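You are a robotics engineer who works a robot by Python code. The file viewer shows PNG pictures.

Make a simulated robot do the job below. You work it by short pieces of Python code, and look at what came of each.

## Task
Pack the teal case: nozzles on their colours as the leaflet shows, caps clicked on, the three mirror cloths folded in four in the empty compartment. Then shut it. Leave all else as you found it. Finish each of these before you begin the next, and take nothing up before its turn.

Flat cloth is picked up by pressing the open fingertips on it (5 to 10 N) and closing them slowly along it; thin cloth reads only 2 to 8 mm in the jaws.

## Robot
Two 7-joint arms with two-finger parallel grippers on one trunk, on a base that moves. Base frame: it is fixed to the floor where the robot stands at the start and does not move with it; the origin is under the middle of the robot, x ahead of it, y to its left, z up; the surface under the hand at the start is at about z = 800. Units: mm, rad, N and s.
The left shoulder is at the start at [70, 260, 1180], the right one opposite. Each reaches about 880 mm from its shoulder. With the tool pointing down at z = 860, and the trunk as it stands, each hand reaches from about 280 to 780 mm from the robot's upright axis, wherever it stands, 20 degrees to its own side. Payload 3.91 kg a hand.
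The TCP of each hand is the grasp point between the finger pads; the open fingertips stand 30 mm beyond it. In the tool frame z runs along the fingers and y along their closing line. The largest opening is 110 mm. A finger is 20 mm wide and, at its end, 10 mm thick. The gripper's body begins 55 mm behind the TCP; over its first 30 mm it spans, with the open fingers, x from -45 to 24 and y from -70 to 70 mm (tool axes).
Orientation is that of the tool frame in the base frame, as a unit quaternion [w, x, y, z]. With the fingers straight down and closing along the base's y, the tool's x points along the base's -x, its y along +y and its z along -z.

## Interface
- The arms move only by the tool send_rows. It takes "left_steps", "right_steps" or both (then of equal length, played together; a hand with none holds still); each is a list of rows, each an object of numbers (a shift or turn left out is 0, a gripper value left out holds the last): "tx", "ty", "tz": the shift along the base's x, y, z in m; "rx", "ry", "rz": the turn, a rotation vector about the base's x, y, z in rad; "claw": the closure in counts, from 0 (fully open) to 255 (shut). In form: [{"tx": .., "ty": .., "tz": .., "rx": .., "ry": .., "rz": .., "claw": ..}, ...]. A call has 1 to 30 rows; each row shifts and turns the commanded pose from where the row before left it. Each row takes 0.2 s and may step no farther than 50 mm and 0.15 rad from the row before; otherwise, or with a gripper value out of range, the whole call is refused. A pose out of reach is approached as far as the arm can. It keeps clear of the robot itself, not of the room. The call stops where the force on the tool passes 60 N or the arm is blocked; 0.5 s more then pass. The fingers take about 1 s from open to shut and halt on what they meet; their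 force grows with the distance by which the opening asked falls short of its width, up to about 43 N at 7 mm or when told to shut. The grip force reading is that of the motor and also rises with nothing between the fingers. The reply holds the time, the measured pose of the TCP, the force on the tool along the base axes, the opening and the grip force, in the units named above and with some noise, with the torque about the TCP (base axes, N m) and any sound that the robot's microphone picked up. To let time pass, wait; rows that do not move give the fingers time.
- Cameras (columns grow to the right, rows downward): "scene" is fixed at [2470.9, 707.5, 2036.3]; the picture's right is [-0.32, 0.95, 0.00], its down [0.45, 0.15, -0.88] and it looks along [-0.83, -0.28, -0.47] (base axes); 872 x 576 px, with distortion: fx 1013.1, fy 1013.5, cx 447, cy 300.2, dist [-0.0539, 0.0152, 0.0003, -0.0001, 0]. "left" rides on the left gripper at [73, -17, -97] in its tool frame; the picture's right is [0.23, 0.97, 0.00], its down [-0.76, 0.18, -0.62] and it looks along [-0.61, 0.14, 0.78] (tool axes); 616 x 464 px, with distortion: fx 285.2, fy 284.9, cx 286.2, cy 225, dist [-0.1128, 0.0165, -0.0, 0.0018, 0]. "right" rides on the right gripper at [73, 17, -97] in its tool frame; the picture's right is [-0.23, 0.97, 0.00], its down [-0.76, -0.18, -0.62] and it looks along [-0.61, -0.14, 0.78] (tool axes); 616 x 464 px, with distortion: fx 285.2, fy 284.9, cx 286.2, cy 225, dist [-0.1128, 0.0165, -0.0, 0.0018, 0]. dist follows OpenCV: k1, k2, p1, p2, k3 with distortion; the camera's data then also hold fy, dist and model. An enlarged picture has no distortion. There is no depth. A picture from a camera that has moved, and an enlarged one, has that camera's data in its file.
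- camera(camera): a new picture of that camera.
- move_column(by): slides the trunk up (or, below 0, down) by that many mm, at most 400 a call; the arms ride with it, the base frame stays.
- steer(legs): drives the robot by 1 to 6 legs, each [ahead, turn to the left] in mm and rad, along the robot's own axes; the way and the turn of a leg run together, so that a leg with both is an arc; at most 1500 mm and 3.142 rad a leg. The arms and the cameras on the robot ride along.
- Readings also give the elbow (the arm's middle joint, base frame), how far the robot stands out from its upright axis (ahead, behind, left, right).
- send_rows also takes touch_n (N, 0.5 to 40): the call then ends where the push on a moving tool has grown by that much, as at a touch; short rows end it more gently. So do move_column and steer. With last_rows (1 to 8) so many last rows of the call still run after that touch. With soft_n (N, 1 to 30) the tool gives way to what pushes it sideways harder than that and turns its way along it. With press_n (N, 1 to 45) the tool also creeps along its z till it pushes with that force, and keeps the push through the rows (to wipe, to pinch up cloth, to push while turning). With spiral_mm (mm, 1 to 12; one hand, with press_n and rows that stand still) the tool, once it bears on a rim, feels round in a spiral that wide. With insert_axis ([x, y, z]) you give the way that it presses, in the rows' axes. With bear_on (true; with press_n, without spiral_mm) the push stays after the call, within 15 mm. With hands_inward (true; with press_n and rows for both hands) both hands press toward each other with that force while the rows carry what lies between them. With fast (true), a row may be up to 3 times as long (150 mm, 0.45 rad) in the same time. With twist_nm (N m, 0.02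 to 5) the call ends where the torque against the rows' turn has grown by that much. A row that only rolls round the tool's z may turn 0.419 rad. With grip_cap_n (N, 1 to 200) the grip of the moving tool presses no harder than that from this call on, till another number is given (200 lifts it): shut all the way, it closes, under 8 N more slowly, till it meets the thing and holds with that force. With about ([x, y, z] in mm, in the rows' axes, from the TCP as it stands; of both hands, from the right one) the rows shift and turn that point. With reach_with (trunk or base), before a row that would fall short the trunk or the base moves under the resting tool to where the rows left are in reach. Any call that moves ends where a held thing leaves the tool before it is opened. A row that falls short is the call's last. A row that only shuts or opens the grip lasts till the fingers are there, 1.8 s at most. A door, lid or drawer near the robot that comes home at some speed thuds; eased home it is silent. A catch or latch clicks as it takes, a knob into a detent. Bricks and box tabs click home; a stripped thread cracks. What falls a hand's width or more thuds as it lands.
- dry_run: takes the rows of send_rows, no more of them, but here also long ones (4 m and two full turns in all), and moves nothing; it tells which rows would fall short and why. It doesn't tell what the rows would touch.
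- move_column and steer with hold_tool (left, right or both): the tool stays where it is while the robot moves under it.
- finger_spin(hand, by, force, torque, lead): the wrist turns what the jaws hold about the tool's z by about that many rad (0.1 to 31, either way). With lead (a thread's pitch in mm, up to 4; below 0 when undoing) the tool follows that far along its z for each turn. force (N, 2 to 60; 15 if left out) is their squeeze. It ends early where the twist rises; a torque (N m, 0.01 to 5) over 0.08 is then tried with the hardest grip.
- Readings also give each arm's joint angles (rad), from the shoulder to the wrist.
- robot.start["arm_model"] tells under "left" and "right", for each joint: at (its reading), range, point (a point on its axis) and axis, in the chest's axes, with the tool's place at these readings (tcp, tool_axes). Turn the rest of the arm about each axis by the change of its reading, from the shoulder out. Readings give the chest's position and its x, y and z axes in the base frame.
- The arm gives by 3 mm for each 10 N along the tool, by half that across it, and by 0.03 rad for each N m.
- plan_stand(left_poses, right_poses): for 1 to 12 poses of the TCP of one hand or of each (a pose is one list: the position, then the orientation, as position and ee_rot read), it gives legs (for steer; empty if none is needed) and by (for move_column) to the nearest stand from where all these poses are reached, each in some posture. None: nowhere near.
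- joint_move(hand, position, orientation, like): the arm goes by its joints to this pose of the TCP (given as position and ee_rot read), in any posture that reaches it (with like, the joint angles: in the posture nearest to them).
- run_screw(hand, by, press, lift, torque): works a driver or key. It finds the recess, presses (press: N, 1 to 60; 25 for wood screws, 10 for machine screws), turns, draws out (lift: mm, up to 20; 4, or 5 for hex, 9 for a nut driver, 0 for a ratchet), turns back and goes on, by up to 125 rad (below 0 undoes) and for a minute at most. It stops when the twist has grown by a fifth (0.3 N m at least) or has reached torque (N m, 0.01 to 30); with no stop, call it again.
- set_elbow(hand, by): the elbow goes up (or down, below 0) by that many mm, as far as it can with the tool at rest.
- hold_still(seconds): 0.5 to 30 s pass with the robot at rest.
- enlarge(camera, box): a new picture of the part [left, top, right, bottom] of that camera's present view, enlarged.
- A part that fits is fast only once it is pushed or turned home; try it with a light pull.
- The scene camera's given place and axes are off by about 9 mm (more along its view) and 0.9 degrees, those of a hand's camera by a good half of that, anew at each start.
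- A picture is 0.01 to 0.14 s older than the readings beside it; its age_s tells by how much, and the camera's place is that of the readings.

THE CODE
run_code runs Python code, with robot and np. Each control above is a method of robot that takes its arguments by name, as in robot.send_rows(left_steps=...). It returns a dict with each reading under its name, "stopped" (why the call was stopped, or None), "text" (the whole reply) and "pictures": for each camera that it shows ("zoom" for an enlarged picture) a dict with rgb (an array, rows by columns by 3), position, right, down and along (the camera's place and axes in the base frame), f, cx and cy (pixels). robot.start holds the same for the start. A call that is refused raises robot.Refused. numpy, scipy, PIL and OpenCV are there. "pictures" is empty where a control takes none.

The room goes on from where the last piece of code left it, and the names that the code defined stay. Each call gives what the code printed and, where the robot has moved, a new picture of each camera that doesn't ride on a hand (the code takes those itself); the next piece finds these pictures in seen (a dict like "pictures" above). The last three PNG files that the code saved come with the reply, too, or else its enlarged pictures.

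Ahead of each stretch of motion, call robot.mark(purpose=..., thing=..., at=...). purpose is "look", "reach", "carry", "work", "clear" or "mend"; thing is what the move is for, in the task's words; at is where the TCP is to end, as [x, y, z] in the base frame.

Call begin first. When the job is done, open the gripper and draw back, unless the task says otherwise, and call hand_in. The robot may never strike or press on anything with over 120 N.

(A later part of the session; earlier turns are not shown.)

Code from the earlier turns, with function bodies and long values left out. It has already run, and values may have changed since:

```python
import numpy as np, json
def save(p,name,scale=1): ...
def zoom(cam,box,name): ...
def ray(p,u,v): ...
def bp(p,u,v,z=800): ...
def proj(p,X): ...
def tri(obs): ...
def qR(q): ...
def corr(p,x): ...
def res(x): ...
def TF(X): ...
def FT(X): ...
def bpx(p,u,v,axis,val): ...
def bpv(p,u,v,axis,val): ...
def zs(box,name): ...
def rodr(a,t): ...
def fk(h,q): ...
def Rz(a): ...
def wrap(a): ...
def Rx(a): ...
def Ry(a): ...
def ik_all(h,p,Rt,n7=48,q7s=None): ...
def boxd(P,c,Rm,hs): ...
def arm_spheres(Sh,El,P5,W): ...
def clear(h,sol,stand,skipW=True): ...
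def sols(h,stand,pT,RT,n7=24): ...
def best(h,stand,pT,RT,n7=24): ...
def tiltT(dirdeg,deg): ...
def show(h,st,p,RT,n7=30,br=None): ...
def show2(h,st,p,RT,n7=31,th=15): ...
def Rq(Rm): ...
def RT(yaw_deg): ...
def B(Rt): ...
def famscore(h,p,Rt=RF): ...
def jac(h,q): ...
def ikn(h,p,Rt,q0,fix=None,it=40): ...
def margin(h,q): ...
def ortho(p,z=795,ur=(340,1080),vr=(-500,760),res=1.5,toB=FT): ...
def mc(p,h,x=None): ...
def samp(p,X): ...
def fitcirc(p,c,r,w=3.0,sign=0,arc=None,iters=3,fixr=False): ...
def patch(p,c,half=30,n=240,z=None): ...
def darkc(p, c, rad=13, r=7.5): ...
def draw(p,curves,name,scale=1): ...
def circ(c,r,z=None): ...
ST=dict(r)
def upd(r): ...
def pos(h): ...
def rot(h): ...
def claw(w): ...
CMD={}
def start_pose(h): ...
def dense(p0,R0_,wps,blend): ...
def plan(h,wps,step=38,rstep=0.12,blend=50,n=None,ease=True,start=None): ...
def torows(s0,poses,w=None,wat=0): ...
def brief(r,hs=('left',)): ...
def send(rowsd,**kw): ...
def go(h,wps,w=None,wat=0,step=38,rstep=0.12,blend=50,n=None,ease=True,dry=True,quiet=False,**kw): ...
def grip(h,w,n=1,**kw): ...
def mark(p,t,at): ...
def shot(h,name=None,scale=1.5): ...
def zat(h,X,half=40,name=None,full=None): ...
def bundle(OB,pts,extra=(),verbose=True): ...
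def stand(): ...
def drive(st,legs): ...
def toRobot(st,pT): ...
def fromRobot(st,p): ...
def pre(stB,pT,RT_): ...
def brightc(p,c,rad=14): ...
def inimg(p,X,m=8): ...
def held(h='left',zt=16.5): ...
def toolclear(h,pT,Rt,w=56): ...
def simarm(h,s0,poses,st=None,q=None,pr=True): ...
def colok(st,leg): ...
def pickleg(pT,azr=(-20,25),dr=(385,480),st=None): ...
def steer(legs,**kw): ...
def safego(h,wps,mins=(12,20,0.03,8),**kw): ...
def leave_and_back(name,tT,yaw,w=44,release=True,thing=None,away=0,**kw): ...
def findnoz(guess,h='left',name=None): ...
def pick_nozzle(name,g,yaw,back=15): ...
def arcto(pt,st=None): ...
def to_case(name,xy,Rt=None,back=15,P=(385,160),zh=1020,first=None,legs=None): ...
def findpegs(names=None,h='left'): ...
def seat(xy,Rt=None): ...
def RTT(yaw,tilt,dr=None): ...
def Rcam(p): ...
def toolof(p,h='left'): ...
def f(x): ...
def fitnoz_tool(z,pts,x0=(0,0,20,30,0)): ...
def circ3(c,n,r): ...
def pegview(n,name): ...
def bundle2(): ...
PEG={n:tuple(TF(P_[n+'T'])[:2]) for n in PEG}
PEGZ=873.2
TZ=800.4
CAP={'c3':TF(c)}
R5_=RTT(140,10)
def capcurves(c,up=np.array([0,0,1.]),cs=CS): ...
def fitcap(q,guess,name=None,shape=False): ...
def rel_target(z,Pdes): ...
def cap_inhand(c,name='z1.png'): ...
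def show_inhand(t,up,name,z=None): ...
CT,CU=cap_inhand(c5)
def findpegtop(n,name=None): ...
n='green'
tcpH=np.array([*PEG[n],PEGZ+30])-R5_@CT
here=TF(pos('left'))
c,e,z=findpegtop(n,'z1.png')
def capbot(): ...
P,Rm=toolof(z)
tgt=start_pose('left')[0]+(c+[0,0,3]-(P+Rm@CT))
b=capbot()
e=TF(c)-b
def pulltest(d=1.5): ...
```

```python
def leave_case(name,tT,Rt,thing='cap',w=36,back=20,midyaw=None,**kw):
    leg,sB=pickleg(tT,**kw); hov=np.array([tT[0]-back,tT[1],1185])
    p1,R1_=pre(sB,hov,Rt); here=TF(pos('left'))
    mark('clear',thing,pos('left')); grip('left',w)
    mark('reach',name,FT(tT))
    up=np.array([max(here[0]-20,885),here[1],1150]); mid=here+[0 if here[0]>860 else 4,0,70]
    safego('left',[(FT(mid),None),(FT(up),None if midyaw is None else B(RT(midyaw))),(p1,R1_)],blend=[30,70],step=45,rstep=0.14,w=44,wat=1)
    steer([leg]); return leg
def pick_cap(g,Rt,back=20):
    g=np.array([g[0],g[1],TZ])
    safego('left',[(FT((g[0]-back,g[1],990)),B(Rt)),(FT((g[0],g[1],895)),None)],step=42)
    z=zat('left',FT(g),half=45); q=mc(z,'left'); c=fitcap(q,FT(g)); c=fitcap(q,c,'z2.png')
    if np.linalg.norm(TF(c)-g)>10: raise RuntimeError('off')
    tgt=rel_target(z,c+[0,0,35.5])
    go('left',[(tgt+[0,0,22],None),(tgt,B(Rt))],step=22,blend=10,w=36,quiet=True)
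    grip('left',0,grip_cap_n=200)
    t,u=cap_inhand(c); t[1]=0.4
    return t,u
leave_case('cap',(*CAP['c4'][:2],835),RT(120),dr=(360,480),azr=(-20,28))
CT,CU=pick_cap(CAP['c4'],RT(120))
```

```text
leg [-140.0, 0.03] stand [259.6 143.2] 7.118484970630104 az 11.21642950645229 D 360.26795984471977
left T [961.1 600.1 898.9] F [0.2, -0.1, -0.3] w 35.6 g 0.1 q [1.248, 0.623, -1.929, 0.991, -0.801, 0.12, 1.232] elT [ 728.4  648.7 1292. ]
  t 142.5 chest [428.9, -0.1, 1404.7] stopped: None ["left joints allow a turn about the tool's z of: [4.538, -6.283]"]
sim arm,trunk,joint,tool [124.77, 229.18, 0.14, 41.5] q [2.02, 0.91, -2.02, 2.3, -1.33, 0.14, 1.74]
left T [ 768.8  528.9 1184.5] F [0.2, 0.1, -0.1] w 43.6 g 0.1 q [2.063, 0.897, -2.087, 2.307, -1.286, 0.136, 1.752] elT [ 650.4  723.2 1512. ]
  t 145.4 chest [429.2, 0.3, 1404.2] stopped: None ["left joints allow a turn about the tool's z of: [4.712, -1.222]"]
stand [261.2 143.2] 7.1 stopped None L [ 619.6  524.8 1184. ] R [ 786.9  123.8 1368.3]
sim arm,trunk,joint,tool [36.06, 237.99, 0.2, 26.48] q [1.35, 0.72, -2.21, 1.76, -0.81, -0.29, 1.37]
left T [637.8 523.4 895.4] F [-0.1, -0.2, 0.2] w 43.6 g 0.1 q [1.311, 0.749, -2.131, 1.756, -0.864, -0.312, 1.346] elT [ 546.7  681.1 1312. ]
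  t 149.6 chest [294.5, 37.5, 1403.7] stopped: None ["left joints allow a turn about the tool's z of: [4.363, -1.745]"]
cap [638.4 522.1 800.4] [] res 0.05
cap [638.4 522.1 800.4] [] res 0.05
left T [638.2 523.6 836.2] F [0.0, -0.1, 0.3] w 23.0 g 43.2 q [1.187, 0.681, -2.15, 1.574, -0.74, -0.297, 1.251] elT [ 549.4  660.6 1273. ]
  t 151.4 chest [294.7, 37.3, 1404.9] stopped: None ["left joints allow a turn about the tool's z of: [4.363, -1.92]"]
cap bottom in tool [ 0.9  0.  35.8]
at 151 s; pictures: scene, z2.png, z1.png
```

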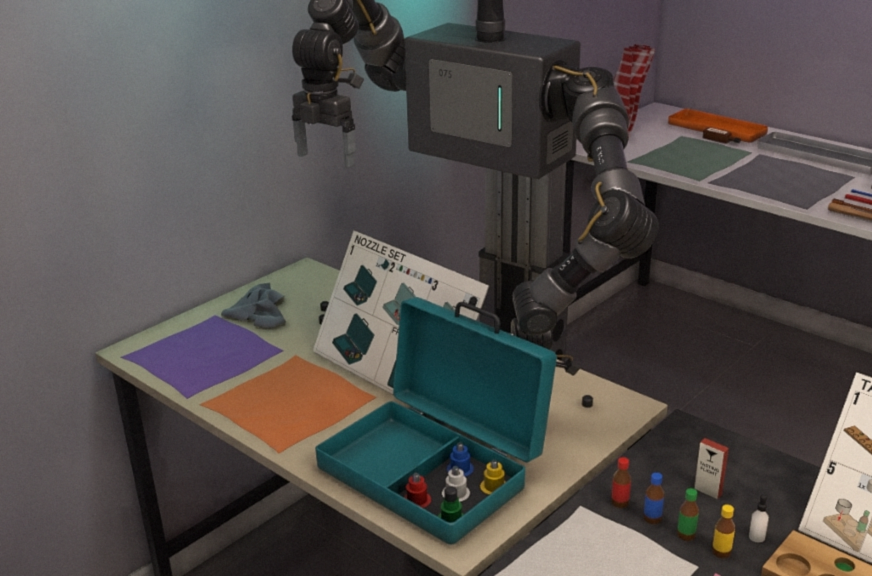

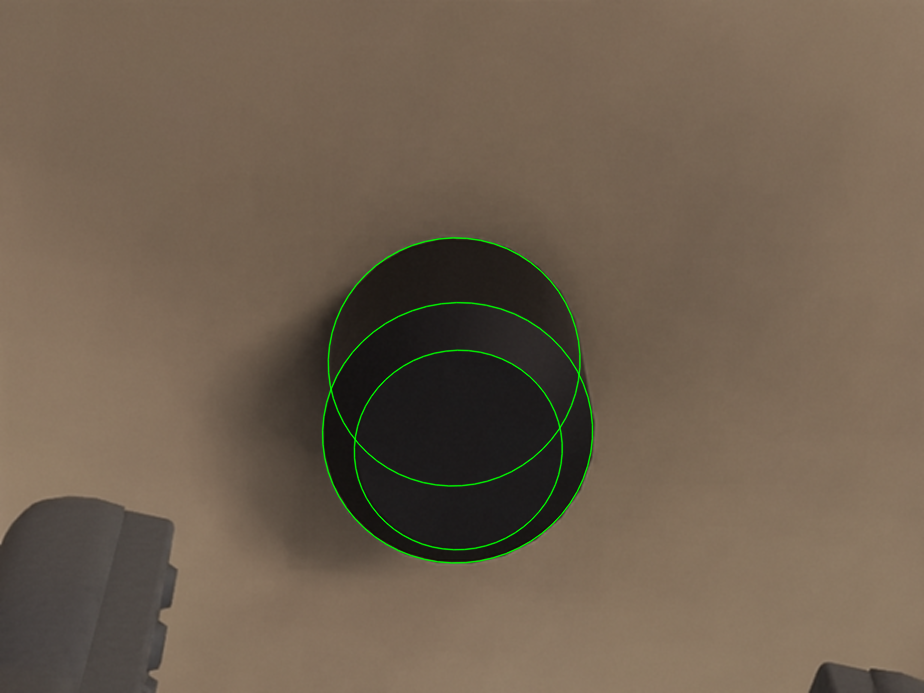

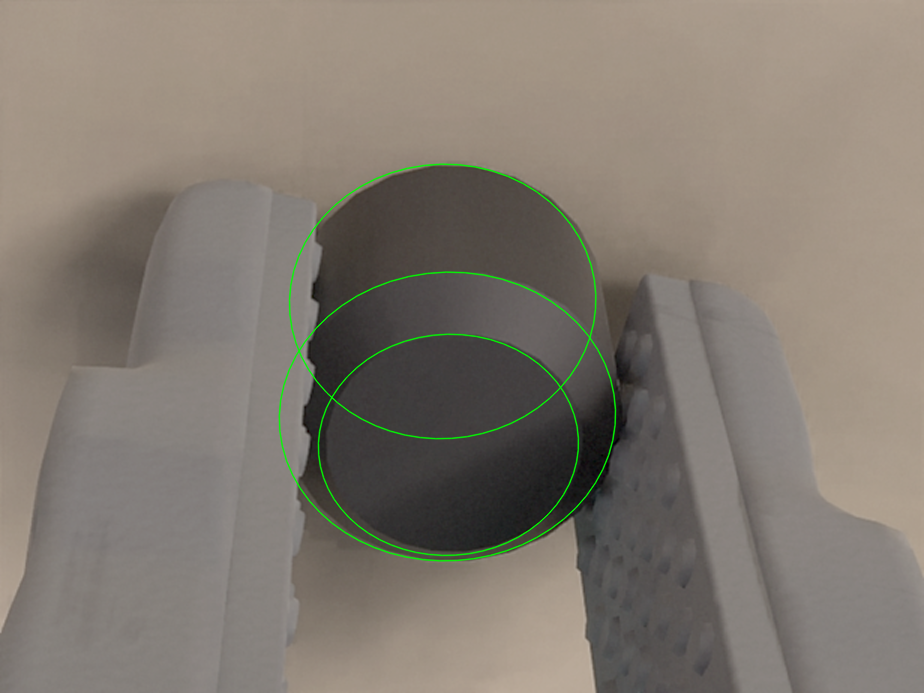

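```python
def cap_to(n,Rt,back=20,P=(385,158),first=None,legs=None):
    xy=PEG[n]; legs=[arcto(P)] if legs is None else legs; sB=drive(stand(),legs); print('legs',legs,'->',sB[:2],np.degrees(sB[2]))
    s_=stand()
    for lg in legs:
        assert colok(s_,lg); s_=drive(s_,[lg])
    hov=np.array([float(np.clip(xy[0],885,920)),xy[1],1190]); p1,R1_=pre(sB,hov,Rt); here=TF(pos('left'))
    tcpH=np.array([*xy,PEGZ+42])-Rt@CT
    mark('carry','cap',FT(tcpH-[0,0,54]))
    wps=([(FT(here+[0,0,30]),None),(FT((here[0]-back,here[1],1000)),None),(FT((here[0]-back,here[1],1140)),None)] if first is None else first)+[(p1,R1_)]
    safego('left',wps,blend=[20]*(len(wps)-2)+[50],step=45,rstep=0.14)
    steer(legs)
    safego('left',[(FT((max(xy[0],872),xy[1],1080)),B(Rt)),(FT(tcpH+[0,0,35]),None),(FT(tcpH),None)],step=42)
    c,e,z=findpegtop(n,'z1.png'); show_inhand(CT,CU,'z2.png'); return c,e,z
def cap_press(c,z,Rt,f=14):
    P,Rm=toolof(z); tgt=start_pose('left')[0]+(c+[0,0,3]-(P+Rm@CT))
    go('left',[(tgt,B(Rt))],step=15,quiet=True); b=capbot(); print('cap bottom',b)
    mark('work','cap',tgt-[0,0,15])
    e=TF(c)-b; e[2]=0
    r=go('left',[(tgt+FT(e)*0.8-[0,0,2],None),(tgt+FT(e)*0.8-[0,0,24],B(Rt))],step=3,touch_n=f,ease=False,blend=0); b=capbot(); print('seated',b)
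    if 'snap' in r['text'] or 'click' in r['text']: pulltest(2.2); print(capbot())
    return r
c,e,z=cap_to('red',RT(120))
```

```text
legs [[125.60561945188687, -0.012297971673463692]] -> [385. 158.] 6.429737025670677
sim arm,trunk,joint,tool [23.85, 223.0, 0.14, 25.74] q [1.9, 0.57, -2.0, 1.57, -1.33, 0.27, 1.39]
left T [ 790.5  503.1 1190.2] F [0.1, -0.2, 0.3] w 22.7 g 43.0 q [1.93, 0.56, -2.059, 1.581, -1.276, 0.302, 1.398] elT [ 591.2  625.6 1510. ]
  t 154.5 chest [294.9, 37.1, 1405.0] stopped: None ["left joints allow a turn about the tool's z of: [4.538, -1.571]"]
stand [386.  158.3] 6.4 stopped None L [ 920.2  512.  1189.2] R [ 911.8  132.  1367.7]
sim arm,trunk,joint,tool [155.56, 207.5, 0.21, 122.29] q [1.45, 0.35, -2.19, 1.03, -0.94, 0.22, 1.2]
left T [964.8 510.7 952.1] F [-0.3, -0.2, -0.2] w 22.7 g 43.0 q [1.445, 0.349, -2.168, 1.019, -0.951, 0.215, 1.182] elT [ 769.9  568.3 1343. ]
  t 158.5 chest [414.8, 5.6, 1405.4] stopped: None ["left joints allow a turn about the tool's z of: [4.363, -2.269]"]
peg red [966.6 510.6 873.2] off [ 0.3 -1.4] 0.27
at 158 s; pictures: scene, z1.png, z2.png
```

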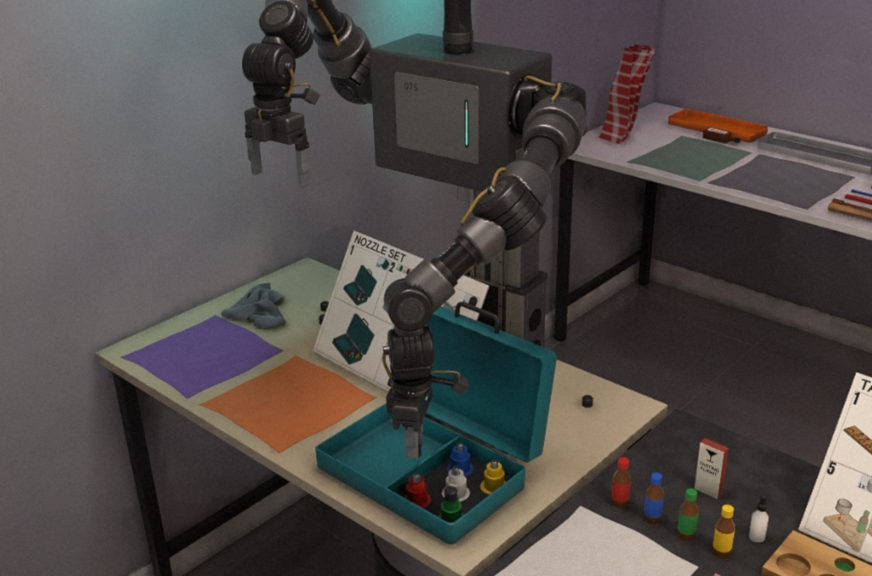

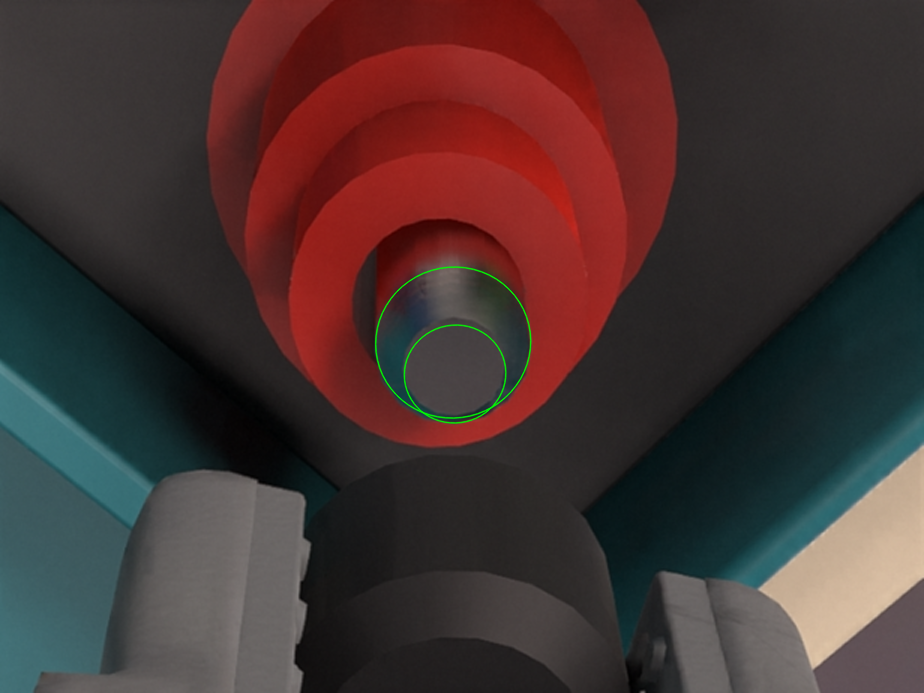

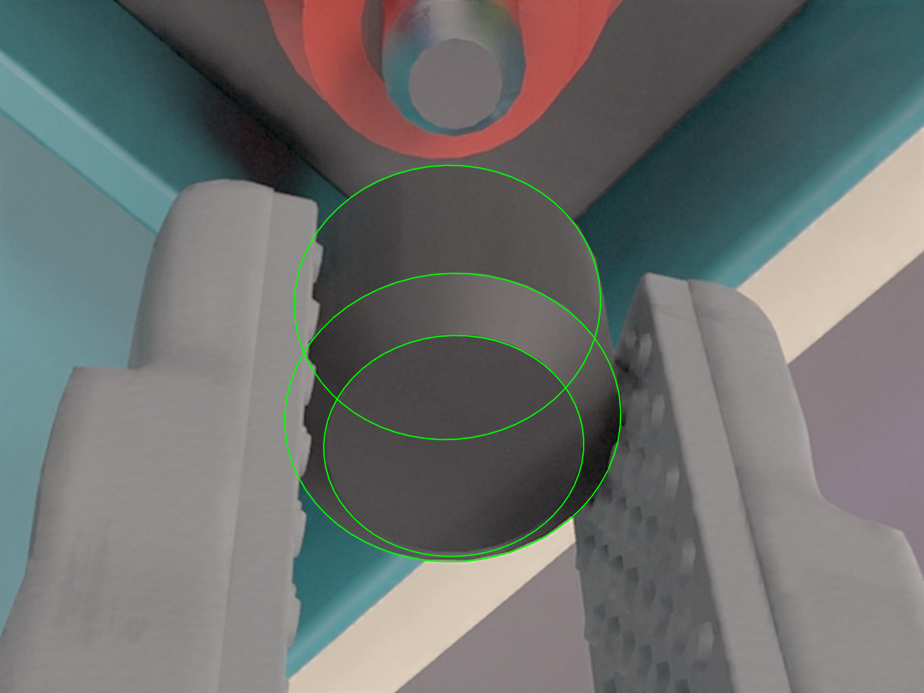

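```python
c=bp(mc(z,'left'),455/1.5,368/1.5,PEGZ); print(TF(c))
r=cap_press(c,z,RT(120))
```

```text
[966.3 511.  873.2]
cap bottom [966.2 510.8 875.9]
left T [965.9 512.1 897.2] F [-1.9, -0.6, 0.4] w 23.0 g 43.1 q [1.321, 0.276, -2.187, 0.815, -0.885, 0.246, 1.122] elT [ 768.5  541.9 1296. ]
  t 161.9 chest [414.1, 5.5, 1405.3] stopped: stopped in row 9 (left hand): the force on the tool changed by as much as was asked; the commanded pose now lies on the row's line, as far along as the tool got ["left joints allow a turn about the tool's z of: [4.363, -6.283]", 'heard: snap', "stopped in row 9 (left hand): the force on the tool changed by as much as was asked; the commanded pose now lies on the row's line, as far along as the tool got"]
seated [966.4 511.1 861.6]
left T [965.9 512.1 897.3] F [-1.2, -0.6, -4.3] w 22.7 g 43.0 q [1.323, 0.278, -2.185, 0.822, -0.888, 0.246, 1.124] elT [ 768.1  542.9 1297. ]
  t 162.7 chest [415.5, 5.5, 1405.4] stopped: None ["left joints allow a turn about the tool's z of: [4.363, -6.283]"]
rise 0.09999999999990905
[966.6 511.  861.7]
at 163 s; pictures: scene
```

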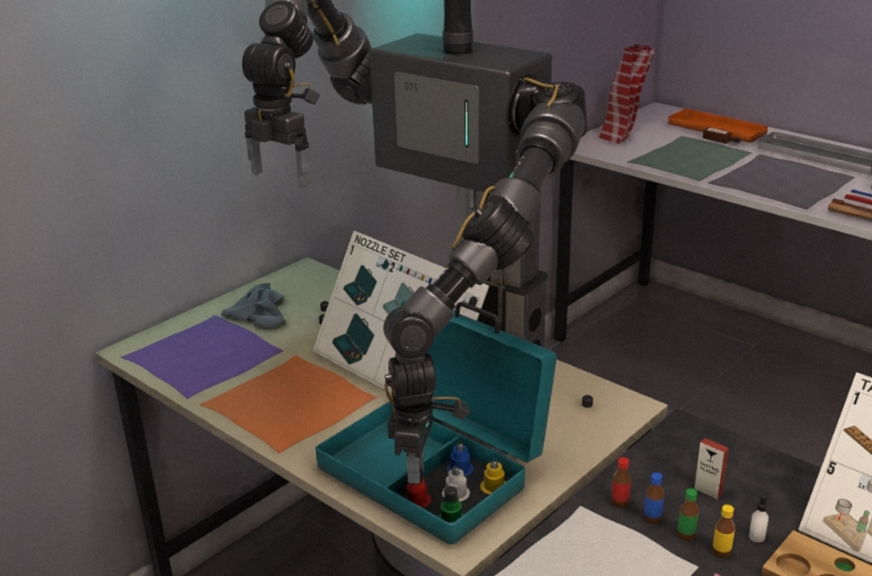

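```python
leave_case('cap',(*CAP['c3'][:2],835),RT(50),dr=(360,480),azr=(-20,25),back=0,midyaw=70)
CT,CU=pick_cap(CAP['c3'],RT(50),back=0)
c,e,z=cap_to('white',RT(20),back=-10)
```

```text
leg [-250.0, 0.03] stand [136.3 126.4] 8.1361168344787 az 19.942227143582862 D 360.1980080480731
left T [966.3 512.3 897.3] F [0.0, -0.5, 0.1] w 35.6 g 0.0 q [1.321, 0.276, -2.185, 0.817, -0.887, 0.246, 1.122] elT [ 768.5  541.9 1297. ]
  t 163.7 chest [415.1, 5.5, 1405.4] stopped: None ["left joints allow a turn about the tool's z of: [4.363, -6.283]"]
sim arm,trunk,joint,tool [126.87, 199.69, 0.26, 59.3] q [2.21, 0.97, -2.31, 2.22, -1.21, 0.16, 0.31]
left T [ 747.1  584.  1186.7] F [0.1, -0.3, 0.2] w 43.9 g 0.1 q [2.154, 0.993, -2.213, 2.224, -1.279, 0.162, 0.316] elT [ 588.9  748.3 1515. ]
  t 167.2 chest [415.2, 5.6, 1405.3] stopped: None ["left joints allow a turn about the tool's z of: [3.316, -2.618]"]
stand [132.8 127. ] 7.7 stopped None L [ 486.7  561.1 1187.7] R [ 658.8  112.9 1369.7]
sim arm,trunk,joint,tool [175.37, 248.13, 0.21, 147.17] q [1.4, 0.82, -2.32, 1.75, -0.72, -0.26, 0.03]
left T [489.3 563.5 893.8] F [0.0, 0.1, 0.3] w 43.9 g 0.1 q [1.292, 0.876, -2.126, 1.738, -0.829, -0.293, -0.037] elT [ 378.5  698.4 1317. ]
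  t 171.8 chest [172.8, 68.7, 1405.6] stopped: None ["left joints allow a turn about the tool's z of: [2.967, -3.142]"]
cap [486.1 564.  800.4] [] res 0.07
cap [486.1 564.  800.4] [] res 0.07
left T [485.6 565.1 835.3] F [0.1, -0.3, 0.5] w 22.3 g 43.0 q [1.155, 0.812, -2.122, 1.571, -0.71, -0.279, -0.117] elT [ 382.   681.5 1278. ]
  t 173.4 chest [172.7, 68.7, 1405.5] stopped: None ["left joints allow a turn about the tool's z of: [2.967, -3.316]"]
cap bottom in tool [ 0.4  0.2 35.1]
legs [[251.58641983480092, -0.025803085214752386]] -> [385. 158.] 6.235424563636202
sim arm,trunk,joint,tool [172.1, 231.88, 0.14, 87.54] q [1.92, 0.67, -2.03, 1.61, -1.33, 0.26, -0.43]
left T [ 643.4  536.6 1190.5] F [-0.3, -0.3, -0.1] w 22.3 g 43.0 q [1.979, 0.653, -2.133, 1.623, -1.25, 0.307, -0.396] elT [ 435.5  641.4 1515. ]
  t 176.4 chest [172.5, 68.8, 1404.7] stopped: None ["left joints allow a turn about the tool's z of: [2.618, -3.316]"]
stand [380.6 156.7] 5.8 stopped None L [ 901.7  548.9 1189.3] R [ 905.9  125.1 1367.5]
sim arm,trunk,joint,tool [119.73, 227.96, 0.25, 81.74] q [1.5, 0.56, -2.22, 1.33, -0.89, 0.09, -0.5]
left T [901.6 553.7 951.2] F [0.3, -0.3, 0.1] w 22.3 g 42.1 q [1.497, 0.56, -2.217, 1.335, -0.888, 0.084, -0.497] elT [ 732.6  635.3 1362. ]
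  t 180.8 chest [409.1, 6.2, 1404.5] stopped: None ["left joints allow a turn about the tool's z of: [2.618, -3.84]"]
peg white [903.6 553.6 873.2] off [-0.6 -0.4] 0.18
at 181 s; pictures: scene, z1.png, z2.png
```

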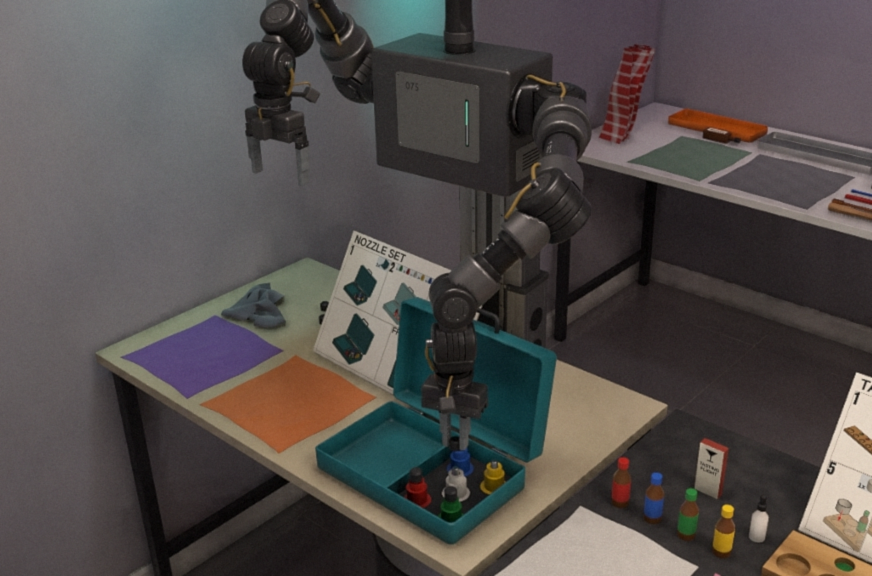

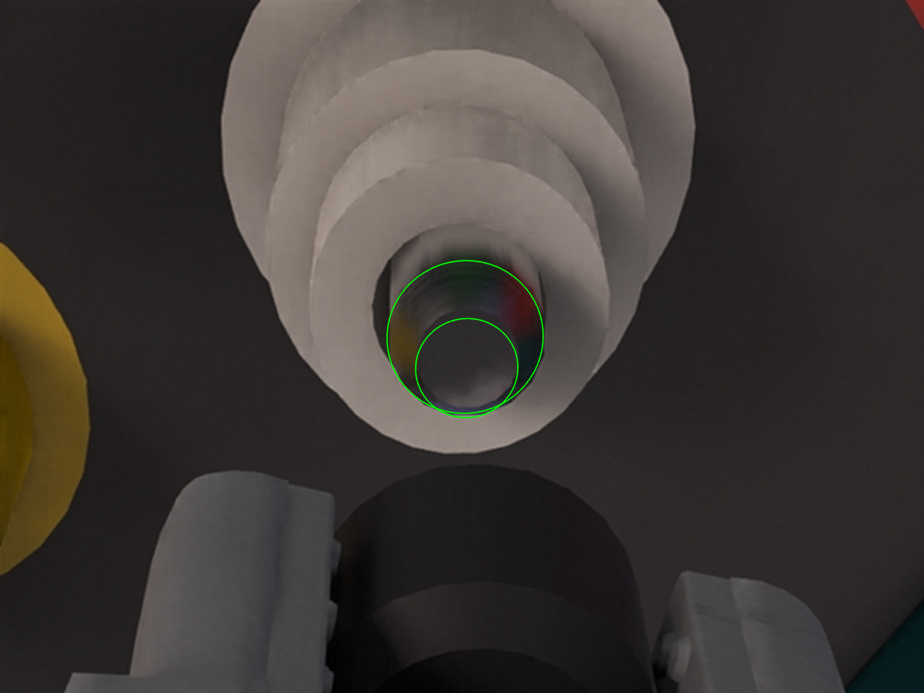

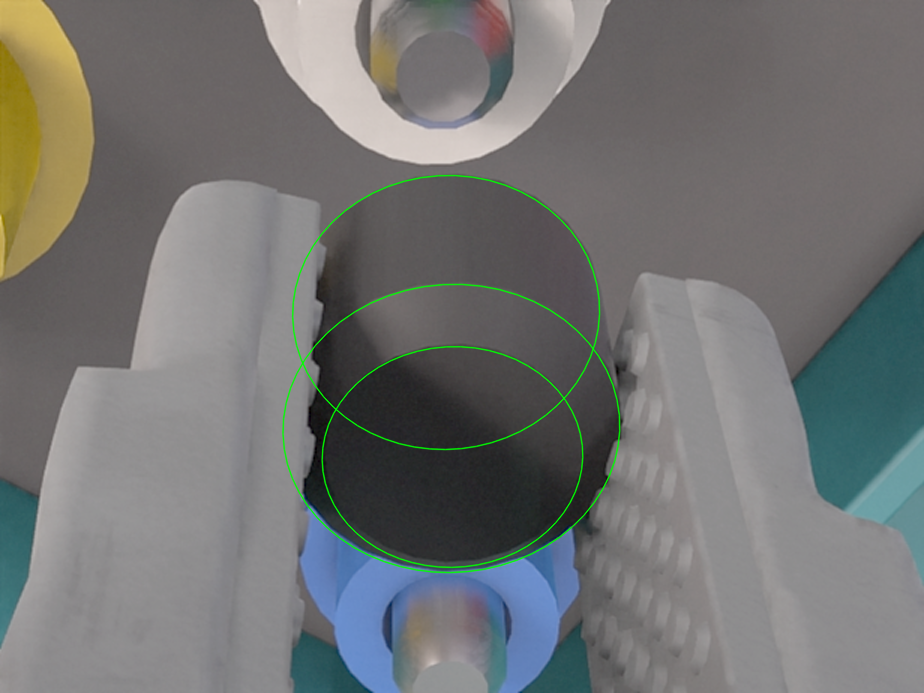

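```python
c=bp(mc(z,'left'),467/1.5,361/1.5,PEGZ); print(TF(c))
r=cap_press(c,z,RT(20))
for n in ('c2','c1'):
    leg,sB=pickleg((*CAP[n][:2],835),azr=(-24,25),dr=(370,490))
    print('right hand at',[fromRobot(drive(stand(),[[leg[0]*t,leg[1]*t]]),(520,-84,0))[:2] for t in (0.5,.75,1)])
    hov=np.array([CAP[n][0],CAP[n][1]-15,1185]); p1,R1_=pre(sB,hov,RT(-75))
    s0,poses=plan('left',[(pos('left')+[0,0,250],None),(p1,R1_)]); q=simarm('left',s0,poses)
    s0,poses=plan('left',[(FT((*CAP[n][:2],835)),None)],start=(FT(hov),B(RT(-75)))); simarm('left',s0,poses,sB,q)
```

```text
[904.2 553.9 873.2]
cap bottom [904.1 553.7 876.3]
left T [903.8 554.7 896.5] F [0.5, -0.3, 0.6] w 22.3 g 43.4 q [1.356, 0.511, -2.169, 1.157, -0.852, 0.086, -0.585] elT [ 734.2  617.6 1314. ]
  t 184.2 chest [408.6, 6.3, 1403.7] stopped: stopped in row 9 (left hand): the force on the tool changed by as much as was asked; the commanded pose now lies on the row's line, as far along as the tool got ["left joints allow a turn about the tool's z of: [2.618, -4.189]", 'heard: snap', "stopped in row 9 (left hand): the force on the tool changed by as much as was asked; the commanded pose now lies on the row's line, as far along as the tool got"]
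seated [904.  554.1 861.6]
left T [903.9 554.7 896.5] F [-0.9, -1.1, -4.5] w 22.3 g 43.4 q [1.356, 0.513, -2.168, 1.161, -0.852, 0.084, -0.585] elT [ 733.8  618.6 1314. ]
  t 185.0 chest [409.5, 6.2, 1403.7] stopped: None ["left joints allow a turn about the tool's z of: [2.618, -4.189]"]
rise 0.0
[904.1 554.1 861.5]
leg [-100.0, -1.14] stand [294.  199.3] -59.49494534458931 az -23.1568869950622 D 417.3871341428547
right hand at [array([ 756. , -144.2]), array([ 631.4, -237.2]), array([ 485.6, -291.4])]
sim arm,trunk,joint,tool [105.0, 188.12, 0.21, 76.62] q [1.89, 0.22, -1.87, 1.92, -1.26, 0.22, -0.16]
sim arm,trunk,joint,tool [58.11, 167.82, 0.22, 49.95] q [1.22, 0.09, -2.21, 1.34, -0.85, -0.2, -0.55]
leg [-120.0, -1.23] stand [280.4 211.8] -64.65156550076674 az -23.78243448953638 D 451.5896322859638
right hand at [array([ 732.4, -160. ]), array([ 590.1, -250.7]), array([ 427.1, -294.1])]
sim arm,trunk,joint,tool [104.52, 183.6, 0.2, 76.45] q [1.88, 0.17, -1.88, 1.76, -1.27, 0.25, -0.17]
sim arm,trunk,joint,tool [88.56, 160.89, 0.22, 100.1] q [1.22, 0.02, -2.21, 1.18, -0.85, -0.1, -0.51]
at 185 s; pictures: scene
```

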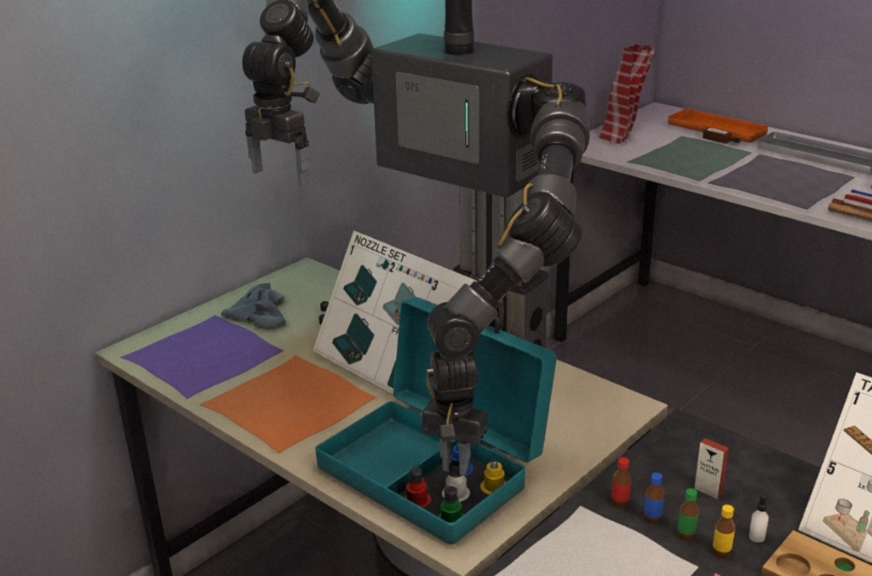

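```python
COLLIM=[333]
def colok(st,leg):
    for t in np.linspace(0,1,9):
        s=drive(st,[[leg[0]*t,leg[1]*t]])
        if max(fromRobot(s,(x,y,0))[0] for x in (-88,-240) for y in (-112,112))>COLLIM[0]: return False
        if min(np.hypot(s[0]-400,s[1]-vv) for vv in (655,-425))<340: return False
    return True
leave_case('cap',(*CAP['c2'][:2],835),RT(-72),dr=(370,490),azr=(-24,25),back=0,midyaw=0)
CT,CU=pick_cap(CAP['c2'],RT(-72),back=0)
R7=shot('right','r.png')
```

```text
leg [-110.0, -1.11] stand [284.6 202.3] -57.77607195919685 az -23.51464862789164 D 429.6726713357768
left T [904.2 554.9 896.5] F [0.0, -0.1, 0.0] w 36.4 g 0.1 q [1.356, 0.511, -2.168, 1.157, -0.852, 0.086, -0.586] elT [ 733.3  617.3 1313.9]
  t 186.0 chest [409.0, 6.2, 1403.8] stopped: None ["left joints allow a turn about the tool's z of: [2.618, -4.189]"]
sim arm,trunk,joint,tool [104.77, 187.15, 0.23, 76.68] q [1.91, 0.22, -1.89, 1.93, -1.23, 0.22, -0.12]
left T [ 830.9  291.1 1186.4] F [0.2, 0.3, 0.1] w 44.3 g 0.1 q [1.911, 0.216, -1.883, 1.927, -1.239, 0.234, -0.115] elT [ 771.1  510.7 1519. ]
  t 189.2 chest [409.0, 6.3, 1402.9] stopped: None ["left joints allow a turn about the tool's z of: [2.967, -3.142]"]
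stand [283.9 201.4] -57.0 stopped None L [ 610.9 -139.7 1186.8] R [ 496.3 -280.2 1368.7]
sim arm,trunk,joint,tool [72.63, 178.07, 0.24, 48.7] q [1.35, 0.09, -2.18, 1.47, -0.93, -0.16, -0.43]
left T [ 606.5 -143.2  895.3] F [0.1, -0.2, 0.2] w 44.3 g 0.0 q [1.342, 0.089, -2.157, 1.463, -0.949, -0.166, -0.44] elT [ 745.  -18. 1301.]
  t 194.8 chest [337.4, 82.6, 1403.8] stopped: None ["left joints allow a turn about the tool's z of: [2.793, -3.665]"]
cap [ 605.9 -142.3  800.4] [] res 0.1
cap [ 605.9 -142.3  800.4] [] res 0.1
left T [ 604.7 -142.7  836.4] F [0.3, -0.2, 0.3] w 22.3 g 43.3 q [1.208, 0.058, -2.162, 1.271, -0.895, -0.182, -0.567] elT [ 725.5   -9.6 1252. ]
  t 197.2 chest [337.4, 82.7, 1402.8] stopped: None ["left joints allow a turn about the tool's z of: [2.618, -6.283]"]
cap bottom in tool [-0.3  0.1 35.8]
at 197 s; pictures: scene, z2.png, z1.png, r.png
```

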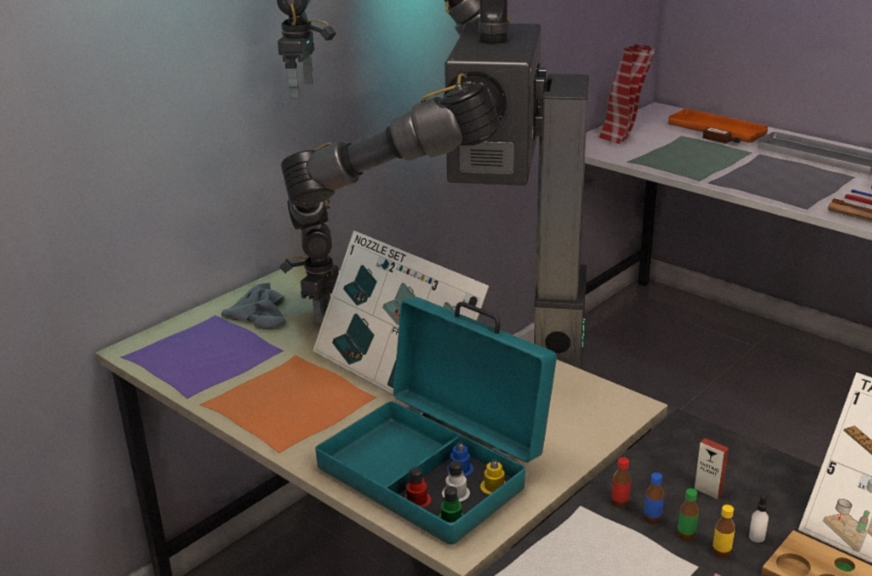

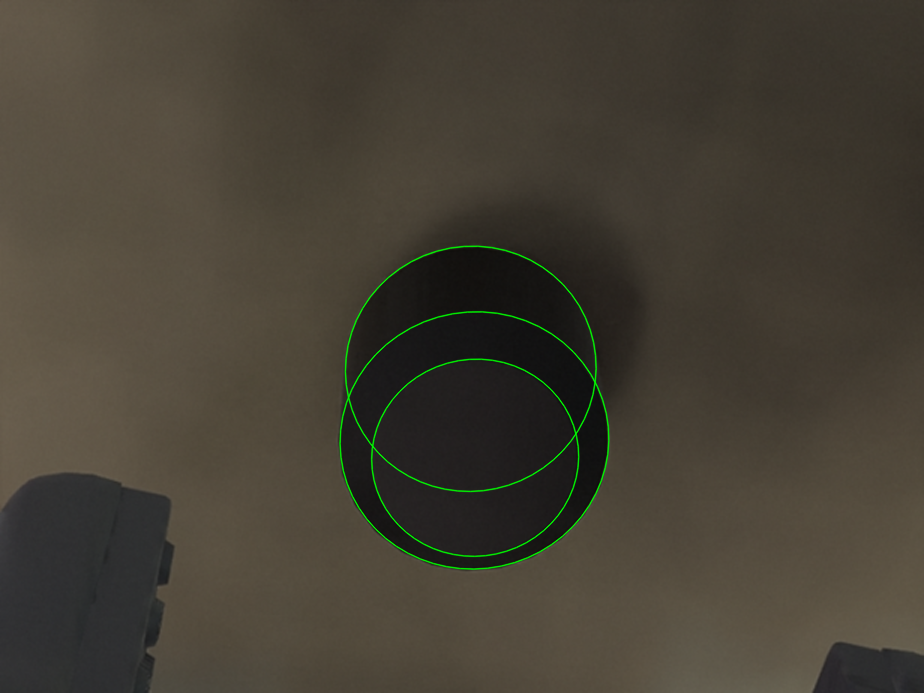

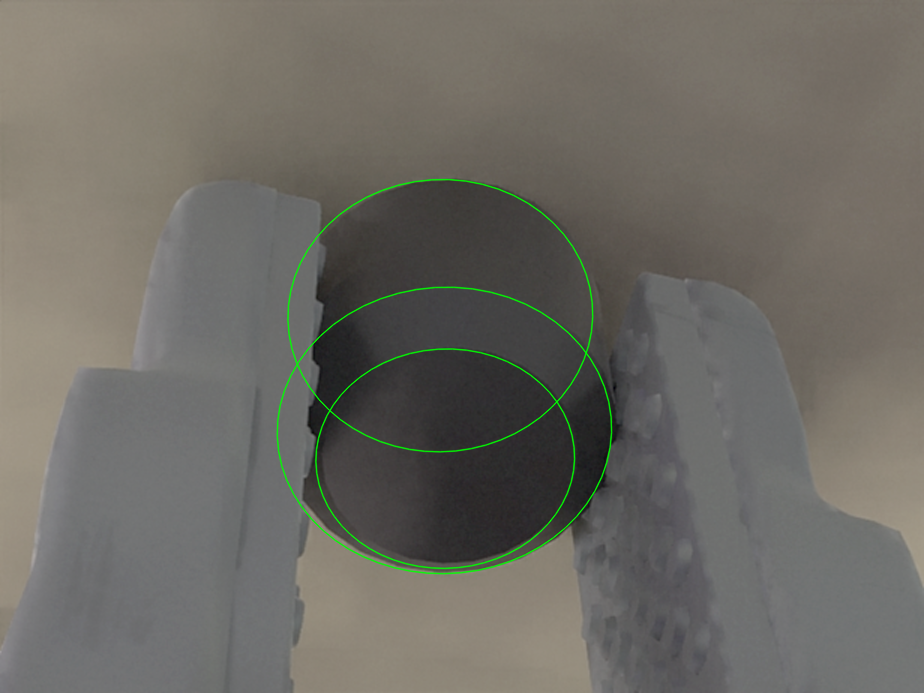

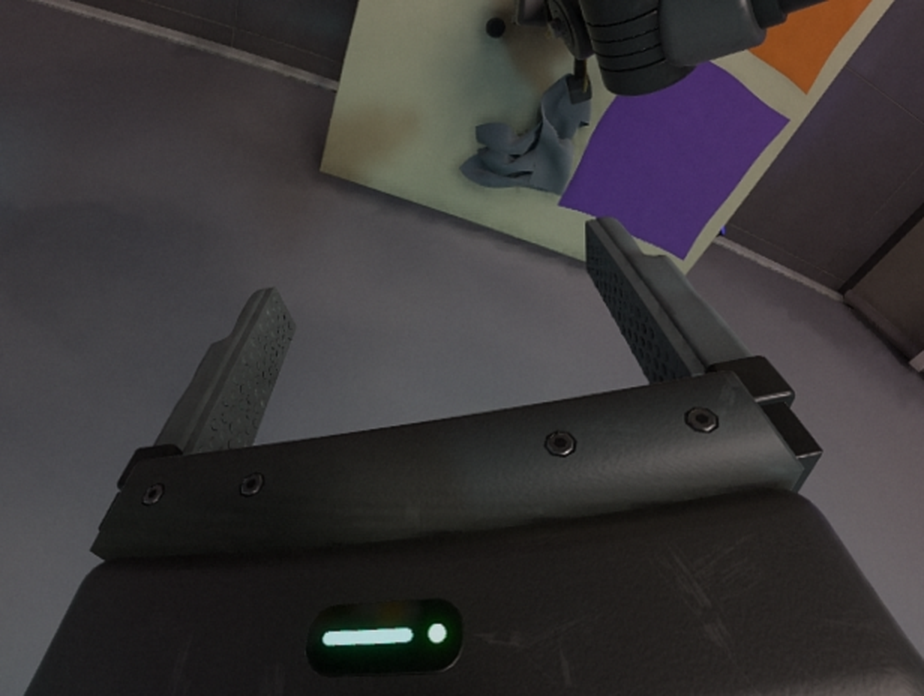

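```python
ZGR1=zoom('right',[290,35,415,135],'g1.png')
st_=stand(); legs=[[108,1.08]]; print(drive(st_,legs))
c,e,z=cap_to('blue',RT(0),back=0,legs=legs)
```

```text
[ 375.7  156.     0.1 1402.8]
legs [[108, 1.08]] -> [375.7 156. ] 4.92309309891874
sim arm,trunk,joint,tool [59.87, 168.71, 0.14, 48.45] q [1.94, 0.66, -2.02, 1.73, -1.31, 0.25, -0.62]
left T [ 836.6  -80.9 1190.5] F [-0.2, -0.3, 0.0] w 22.3 g 42.8 q [1.962, 0.654, -2.053, 1.737, -1.292, 0.262, -0.611] elT [ 877.4  147.3 1510. ]
  t 200.5 chest [337.3, 82.7, 1402.6] stopped: None ["left joints allow a turn about the tool's z of: [2.443, -3.665]"]
stand [375.5 156.5] 6.0 stopped None L [ 878.6  521.1 1190.5] R [ 901.2  126.5 1368.7]
sim arm,trunk,joint,tool [68.7, 230.53, 0.2, 19.14] q [1.49, 0.61, -2.16, 1.62, -0.94, -0.1, -0.68]
left T [841.5 512.6 951.1] F [0.1, -0.1, -0.1] w 22.3 g 43.0 q [1.48, 0.618, -2.145, 1.621, -0.948, -0.103, -0.682] elT [ 715.7  653.4 1356. ]
  t 205.9 chest [406.9, 8.0, 1402.5] stopped: None ["left joints allow a turn about the tool's z of: [2.443, -3.84]"]
peg blue [841.9 511.5 873.2] off [ 0.2 -0.1] 0.25
at 206 s; pictures: scene, g1.png, z1.png, z2.png
```

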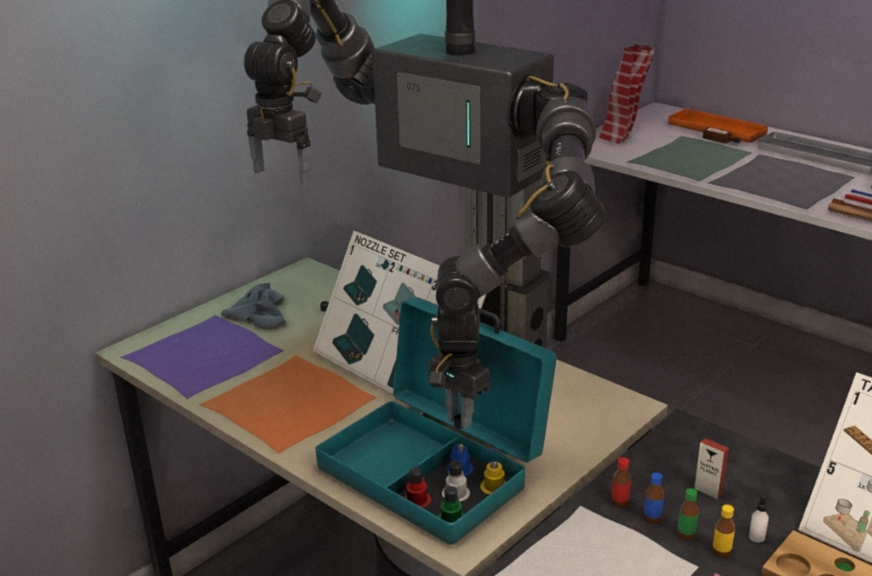

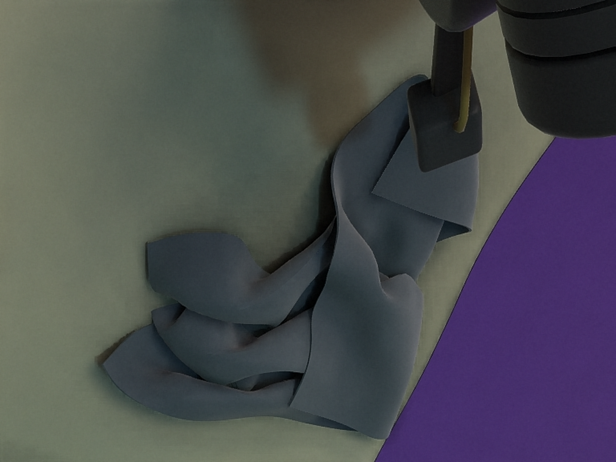

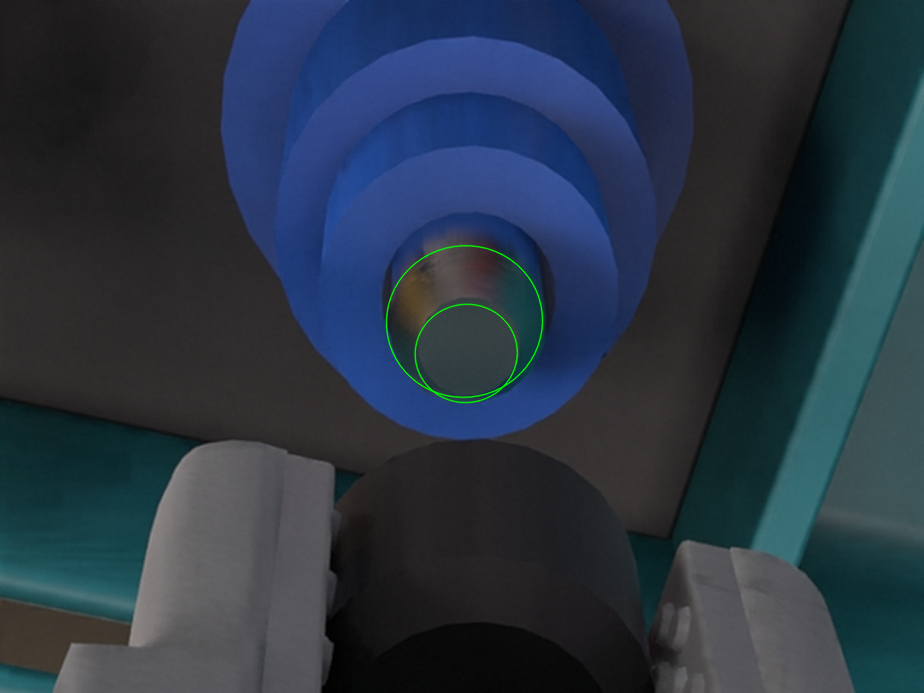

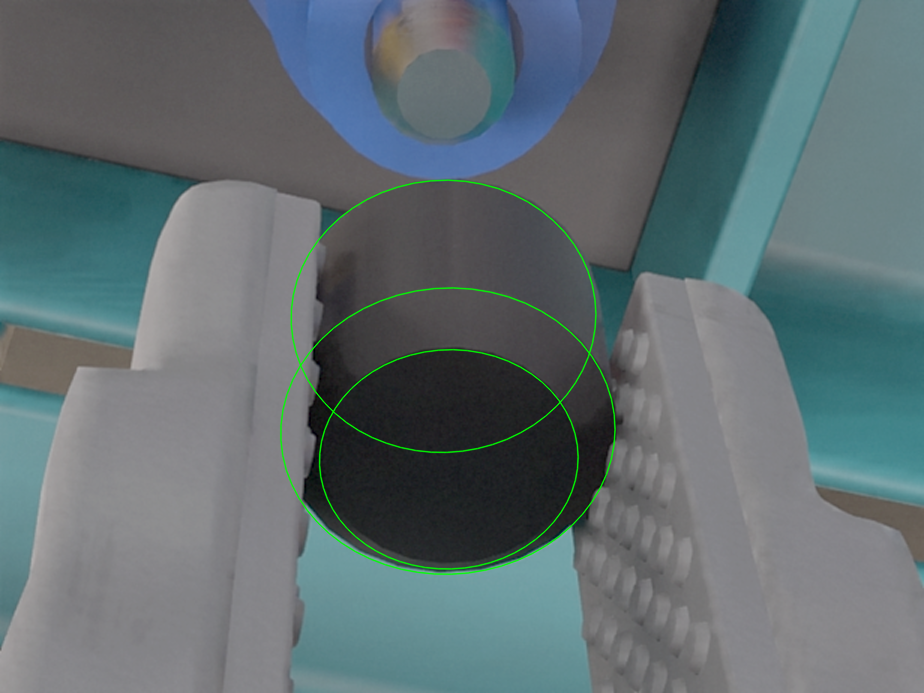

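```python
c=bp(mc(z,'left'),467/1.5,346/1.5,PEGZ); print(TF(c)); CT[1]=0.6
r=cap_press(c,z,RT(0))
if 'snap' in r['text'] and ST['left_wrist_force'][2]<-1.5:
    leave_case('cap',(*CAP['c1'][:2],835),RT(-72),dr=(370,490),azr=(-25,25),back=0)
    ZGL1=zat('left',FT((660,-330,815)),half=70,name='g2.png')
    CT,CU=pick_cap(CAP['c1'],RT(-72),back=0)
    ZGR2=zat('right',FT((660,-335,815)),half=50,name='g1.png')
```

```text
[842.6 511.6 873.2]
cap bottom [843.6 511.2 876. ]
left T [842.8 511.9 897.4] F [0.2, -0.8, 1.8] w 22.3 g 42.9 q [1.363, 0.569, -2.152, 1.48, -0.869, -0.117, -0.75] elT [ 719.8  637.7 1317. ]
  t 209.3 chest [406.3, 8.0, 1402.4] stopped: stopped in row 9 (left hand): the force on the tool changed by as much as was asked; the commanded pose now lies on the row's line, as far along as the tool got ["left joints allow a turn about the tool's z of: [2.443, -4.014]", 'heard: snap', "stopped in row 9 (left hand): the force on the tool changed by as much as was asked; the commanded pose now lies on the row's line, as far along as the tool got"]
seated [842.6 511.3 861.5]
left T [842.8 512.  897.4] F [-0.3, -2.5, -1.9] w 22.3 g 42.7 q [1.363, 0.572, -2.15, 1.484, -0.866, -0.115, -0.752] elT [ 718.5  638.3 1317. ]
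  t 210.2 chest [407.3, 7.7, 1402.5] stopped: None ["left joints allow a turn about the tool's z of: [2.443, -4.014]"]
rise 0.0
[842.5 511.4 861.6]
leg [-130.0, -1.2] stand [268.3 215.4] -62.813071741942686 az -23.9597055460794 D 464.181548278726
left T [842.8 512.9 899.2] F [0.3, -0.3, 0.2] w 36.4 g 0.0 q [1.367, 0.574, -2.15, 1.485, -0.869, -0.113, -0.752] elT [ 718.1  639.2 1319. ]
  t 211.1 chest [407.1, 7.9, 1402.5] stopped: None ["left joints allow a turn about the tool's z of: [2.443, -4.014]"]
sim arm,trunk,joint,tool [55.23, 184.76, 0.17, 15.94] q [1.87, 0.17, -1.85, 1.77, -1.29, 0.24, -0.14]
left T [ 859.5  278.9 1185.1] F [-0.1, 0.2, 0.4] w 44.3 g 0.1 q [1.923, 0.152, -1.934, 1.775, -1.206, 0.281, -0.124] elT [ 772.4  488.6 1522. ]
  t 214.4 chest [407.0, 8.2, 1401.7] stopped: None ["left joints allow a turn about the tool's z of: [2.967, -3.142]"]
stand [267.4 214.7] -63.0 stopped None L [ 554.9 -194.3 1185. ] R [ 428.1 -286.6 1368.9]
sim arm,trunk,joint,tool [108.45, 174.49, 0.28, 99.27] q [1.37, 0.03, -2.21, 1.35, -0.9, -0.06, -0.37]
left T [ 558.3 -191.5  894.3] F [0.0, 0.1, 0.4] w 44.3 g 0.1 q [1.34, 0.049, -2.152, 1.326, -0.948, -0.091, -0.41] elT [ 690.8  -57.8 1300. ]
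  t 220.6 chest [328.4, 100.9, 1403.1] stopped: None ["left joints allow a turn about the tool's z of: [2.793, -3.84]"]
cap [ 556.4 -191.6  800.4] [] res 0.11
cap [ 556.4 -191.6  800.4] [] res 0.1
left T [ 555.  -191.6  836.7] F [0.1, -0.2, 0.3] w 22.7 g 42.8 q [1.206, 0.007, -2.15, 1.126, -0.904, -0.101, -0.534] elT [ 668.1  -49.5 1250. ]
  t 222.4 chest [328.5, 100.9, 1401.1] stopped: None ["left joints allow a turn about the tool's z of: [2.618, -5.934]"]
cap bottom in tool [ 0.2  0.1 36.3]
at 222 s; pictures: scene, z2.png, z1.png, g1.png
```

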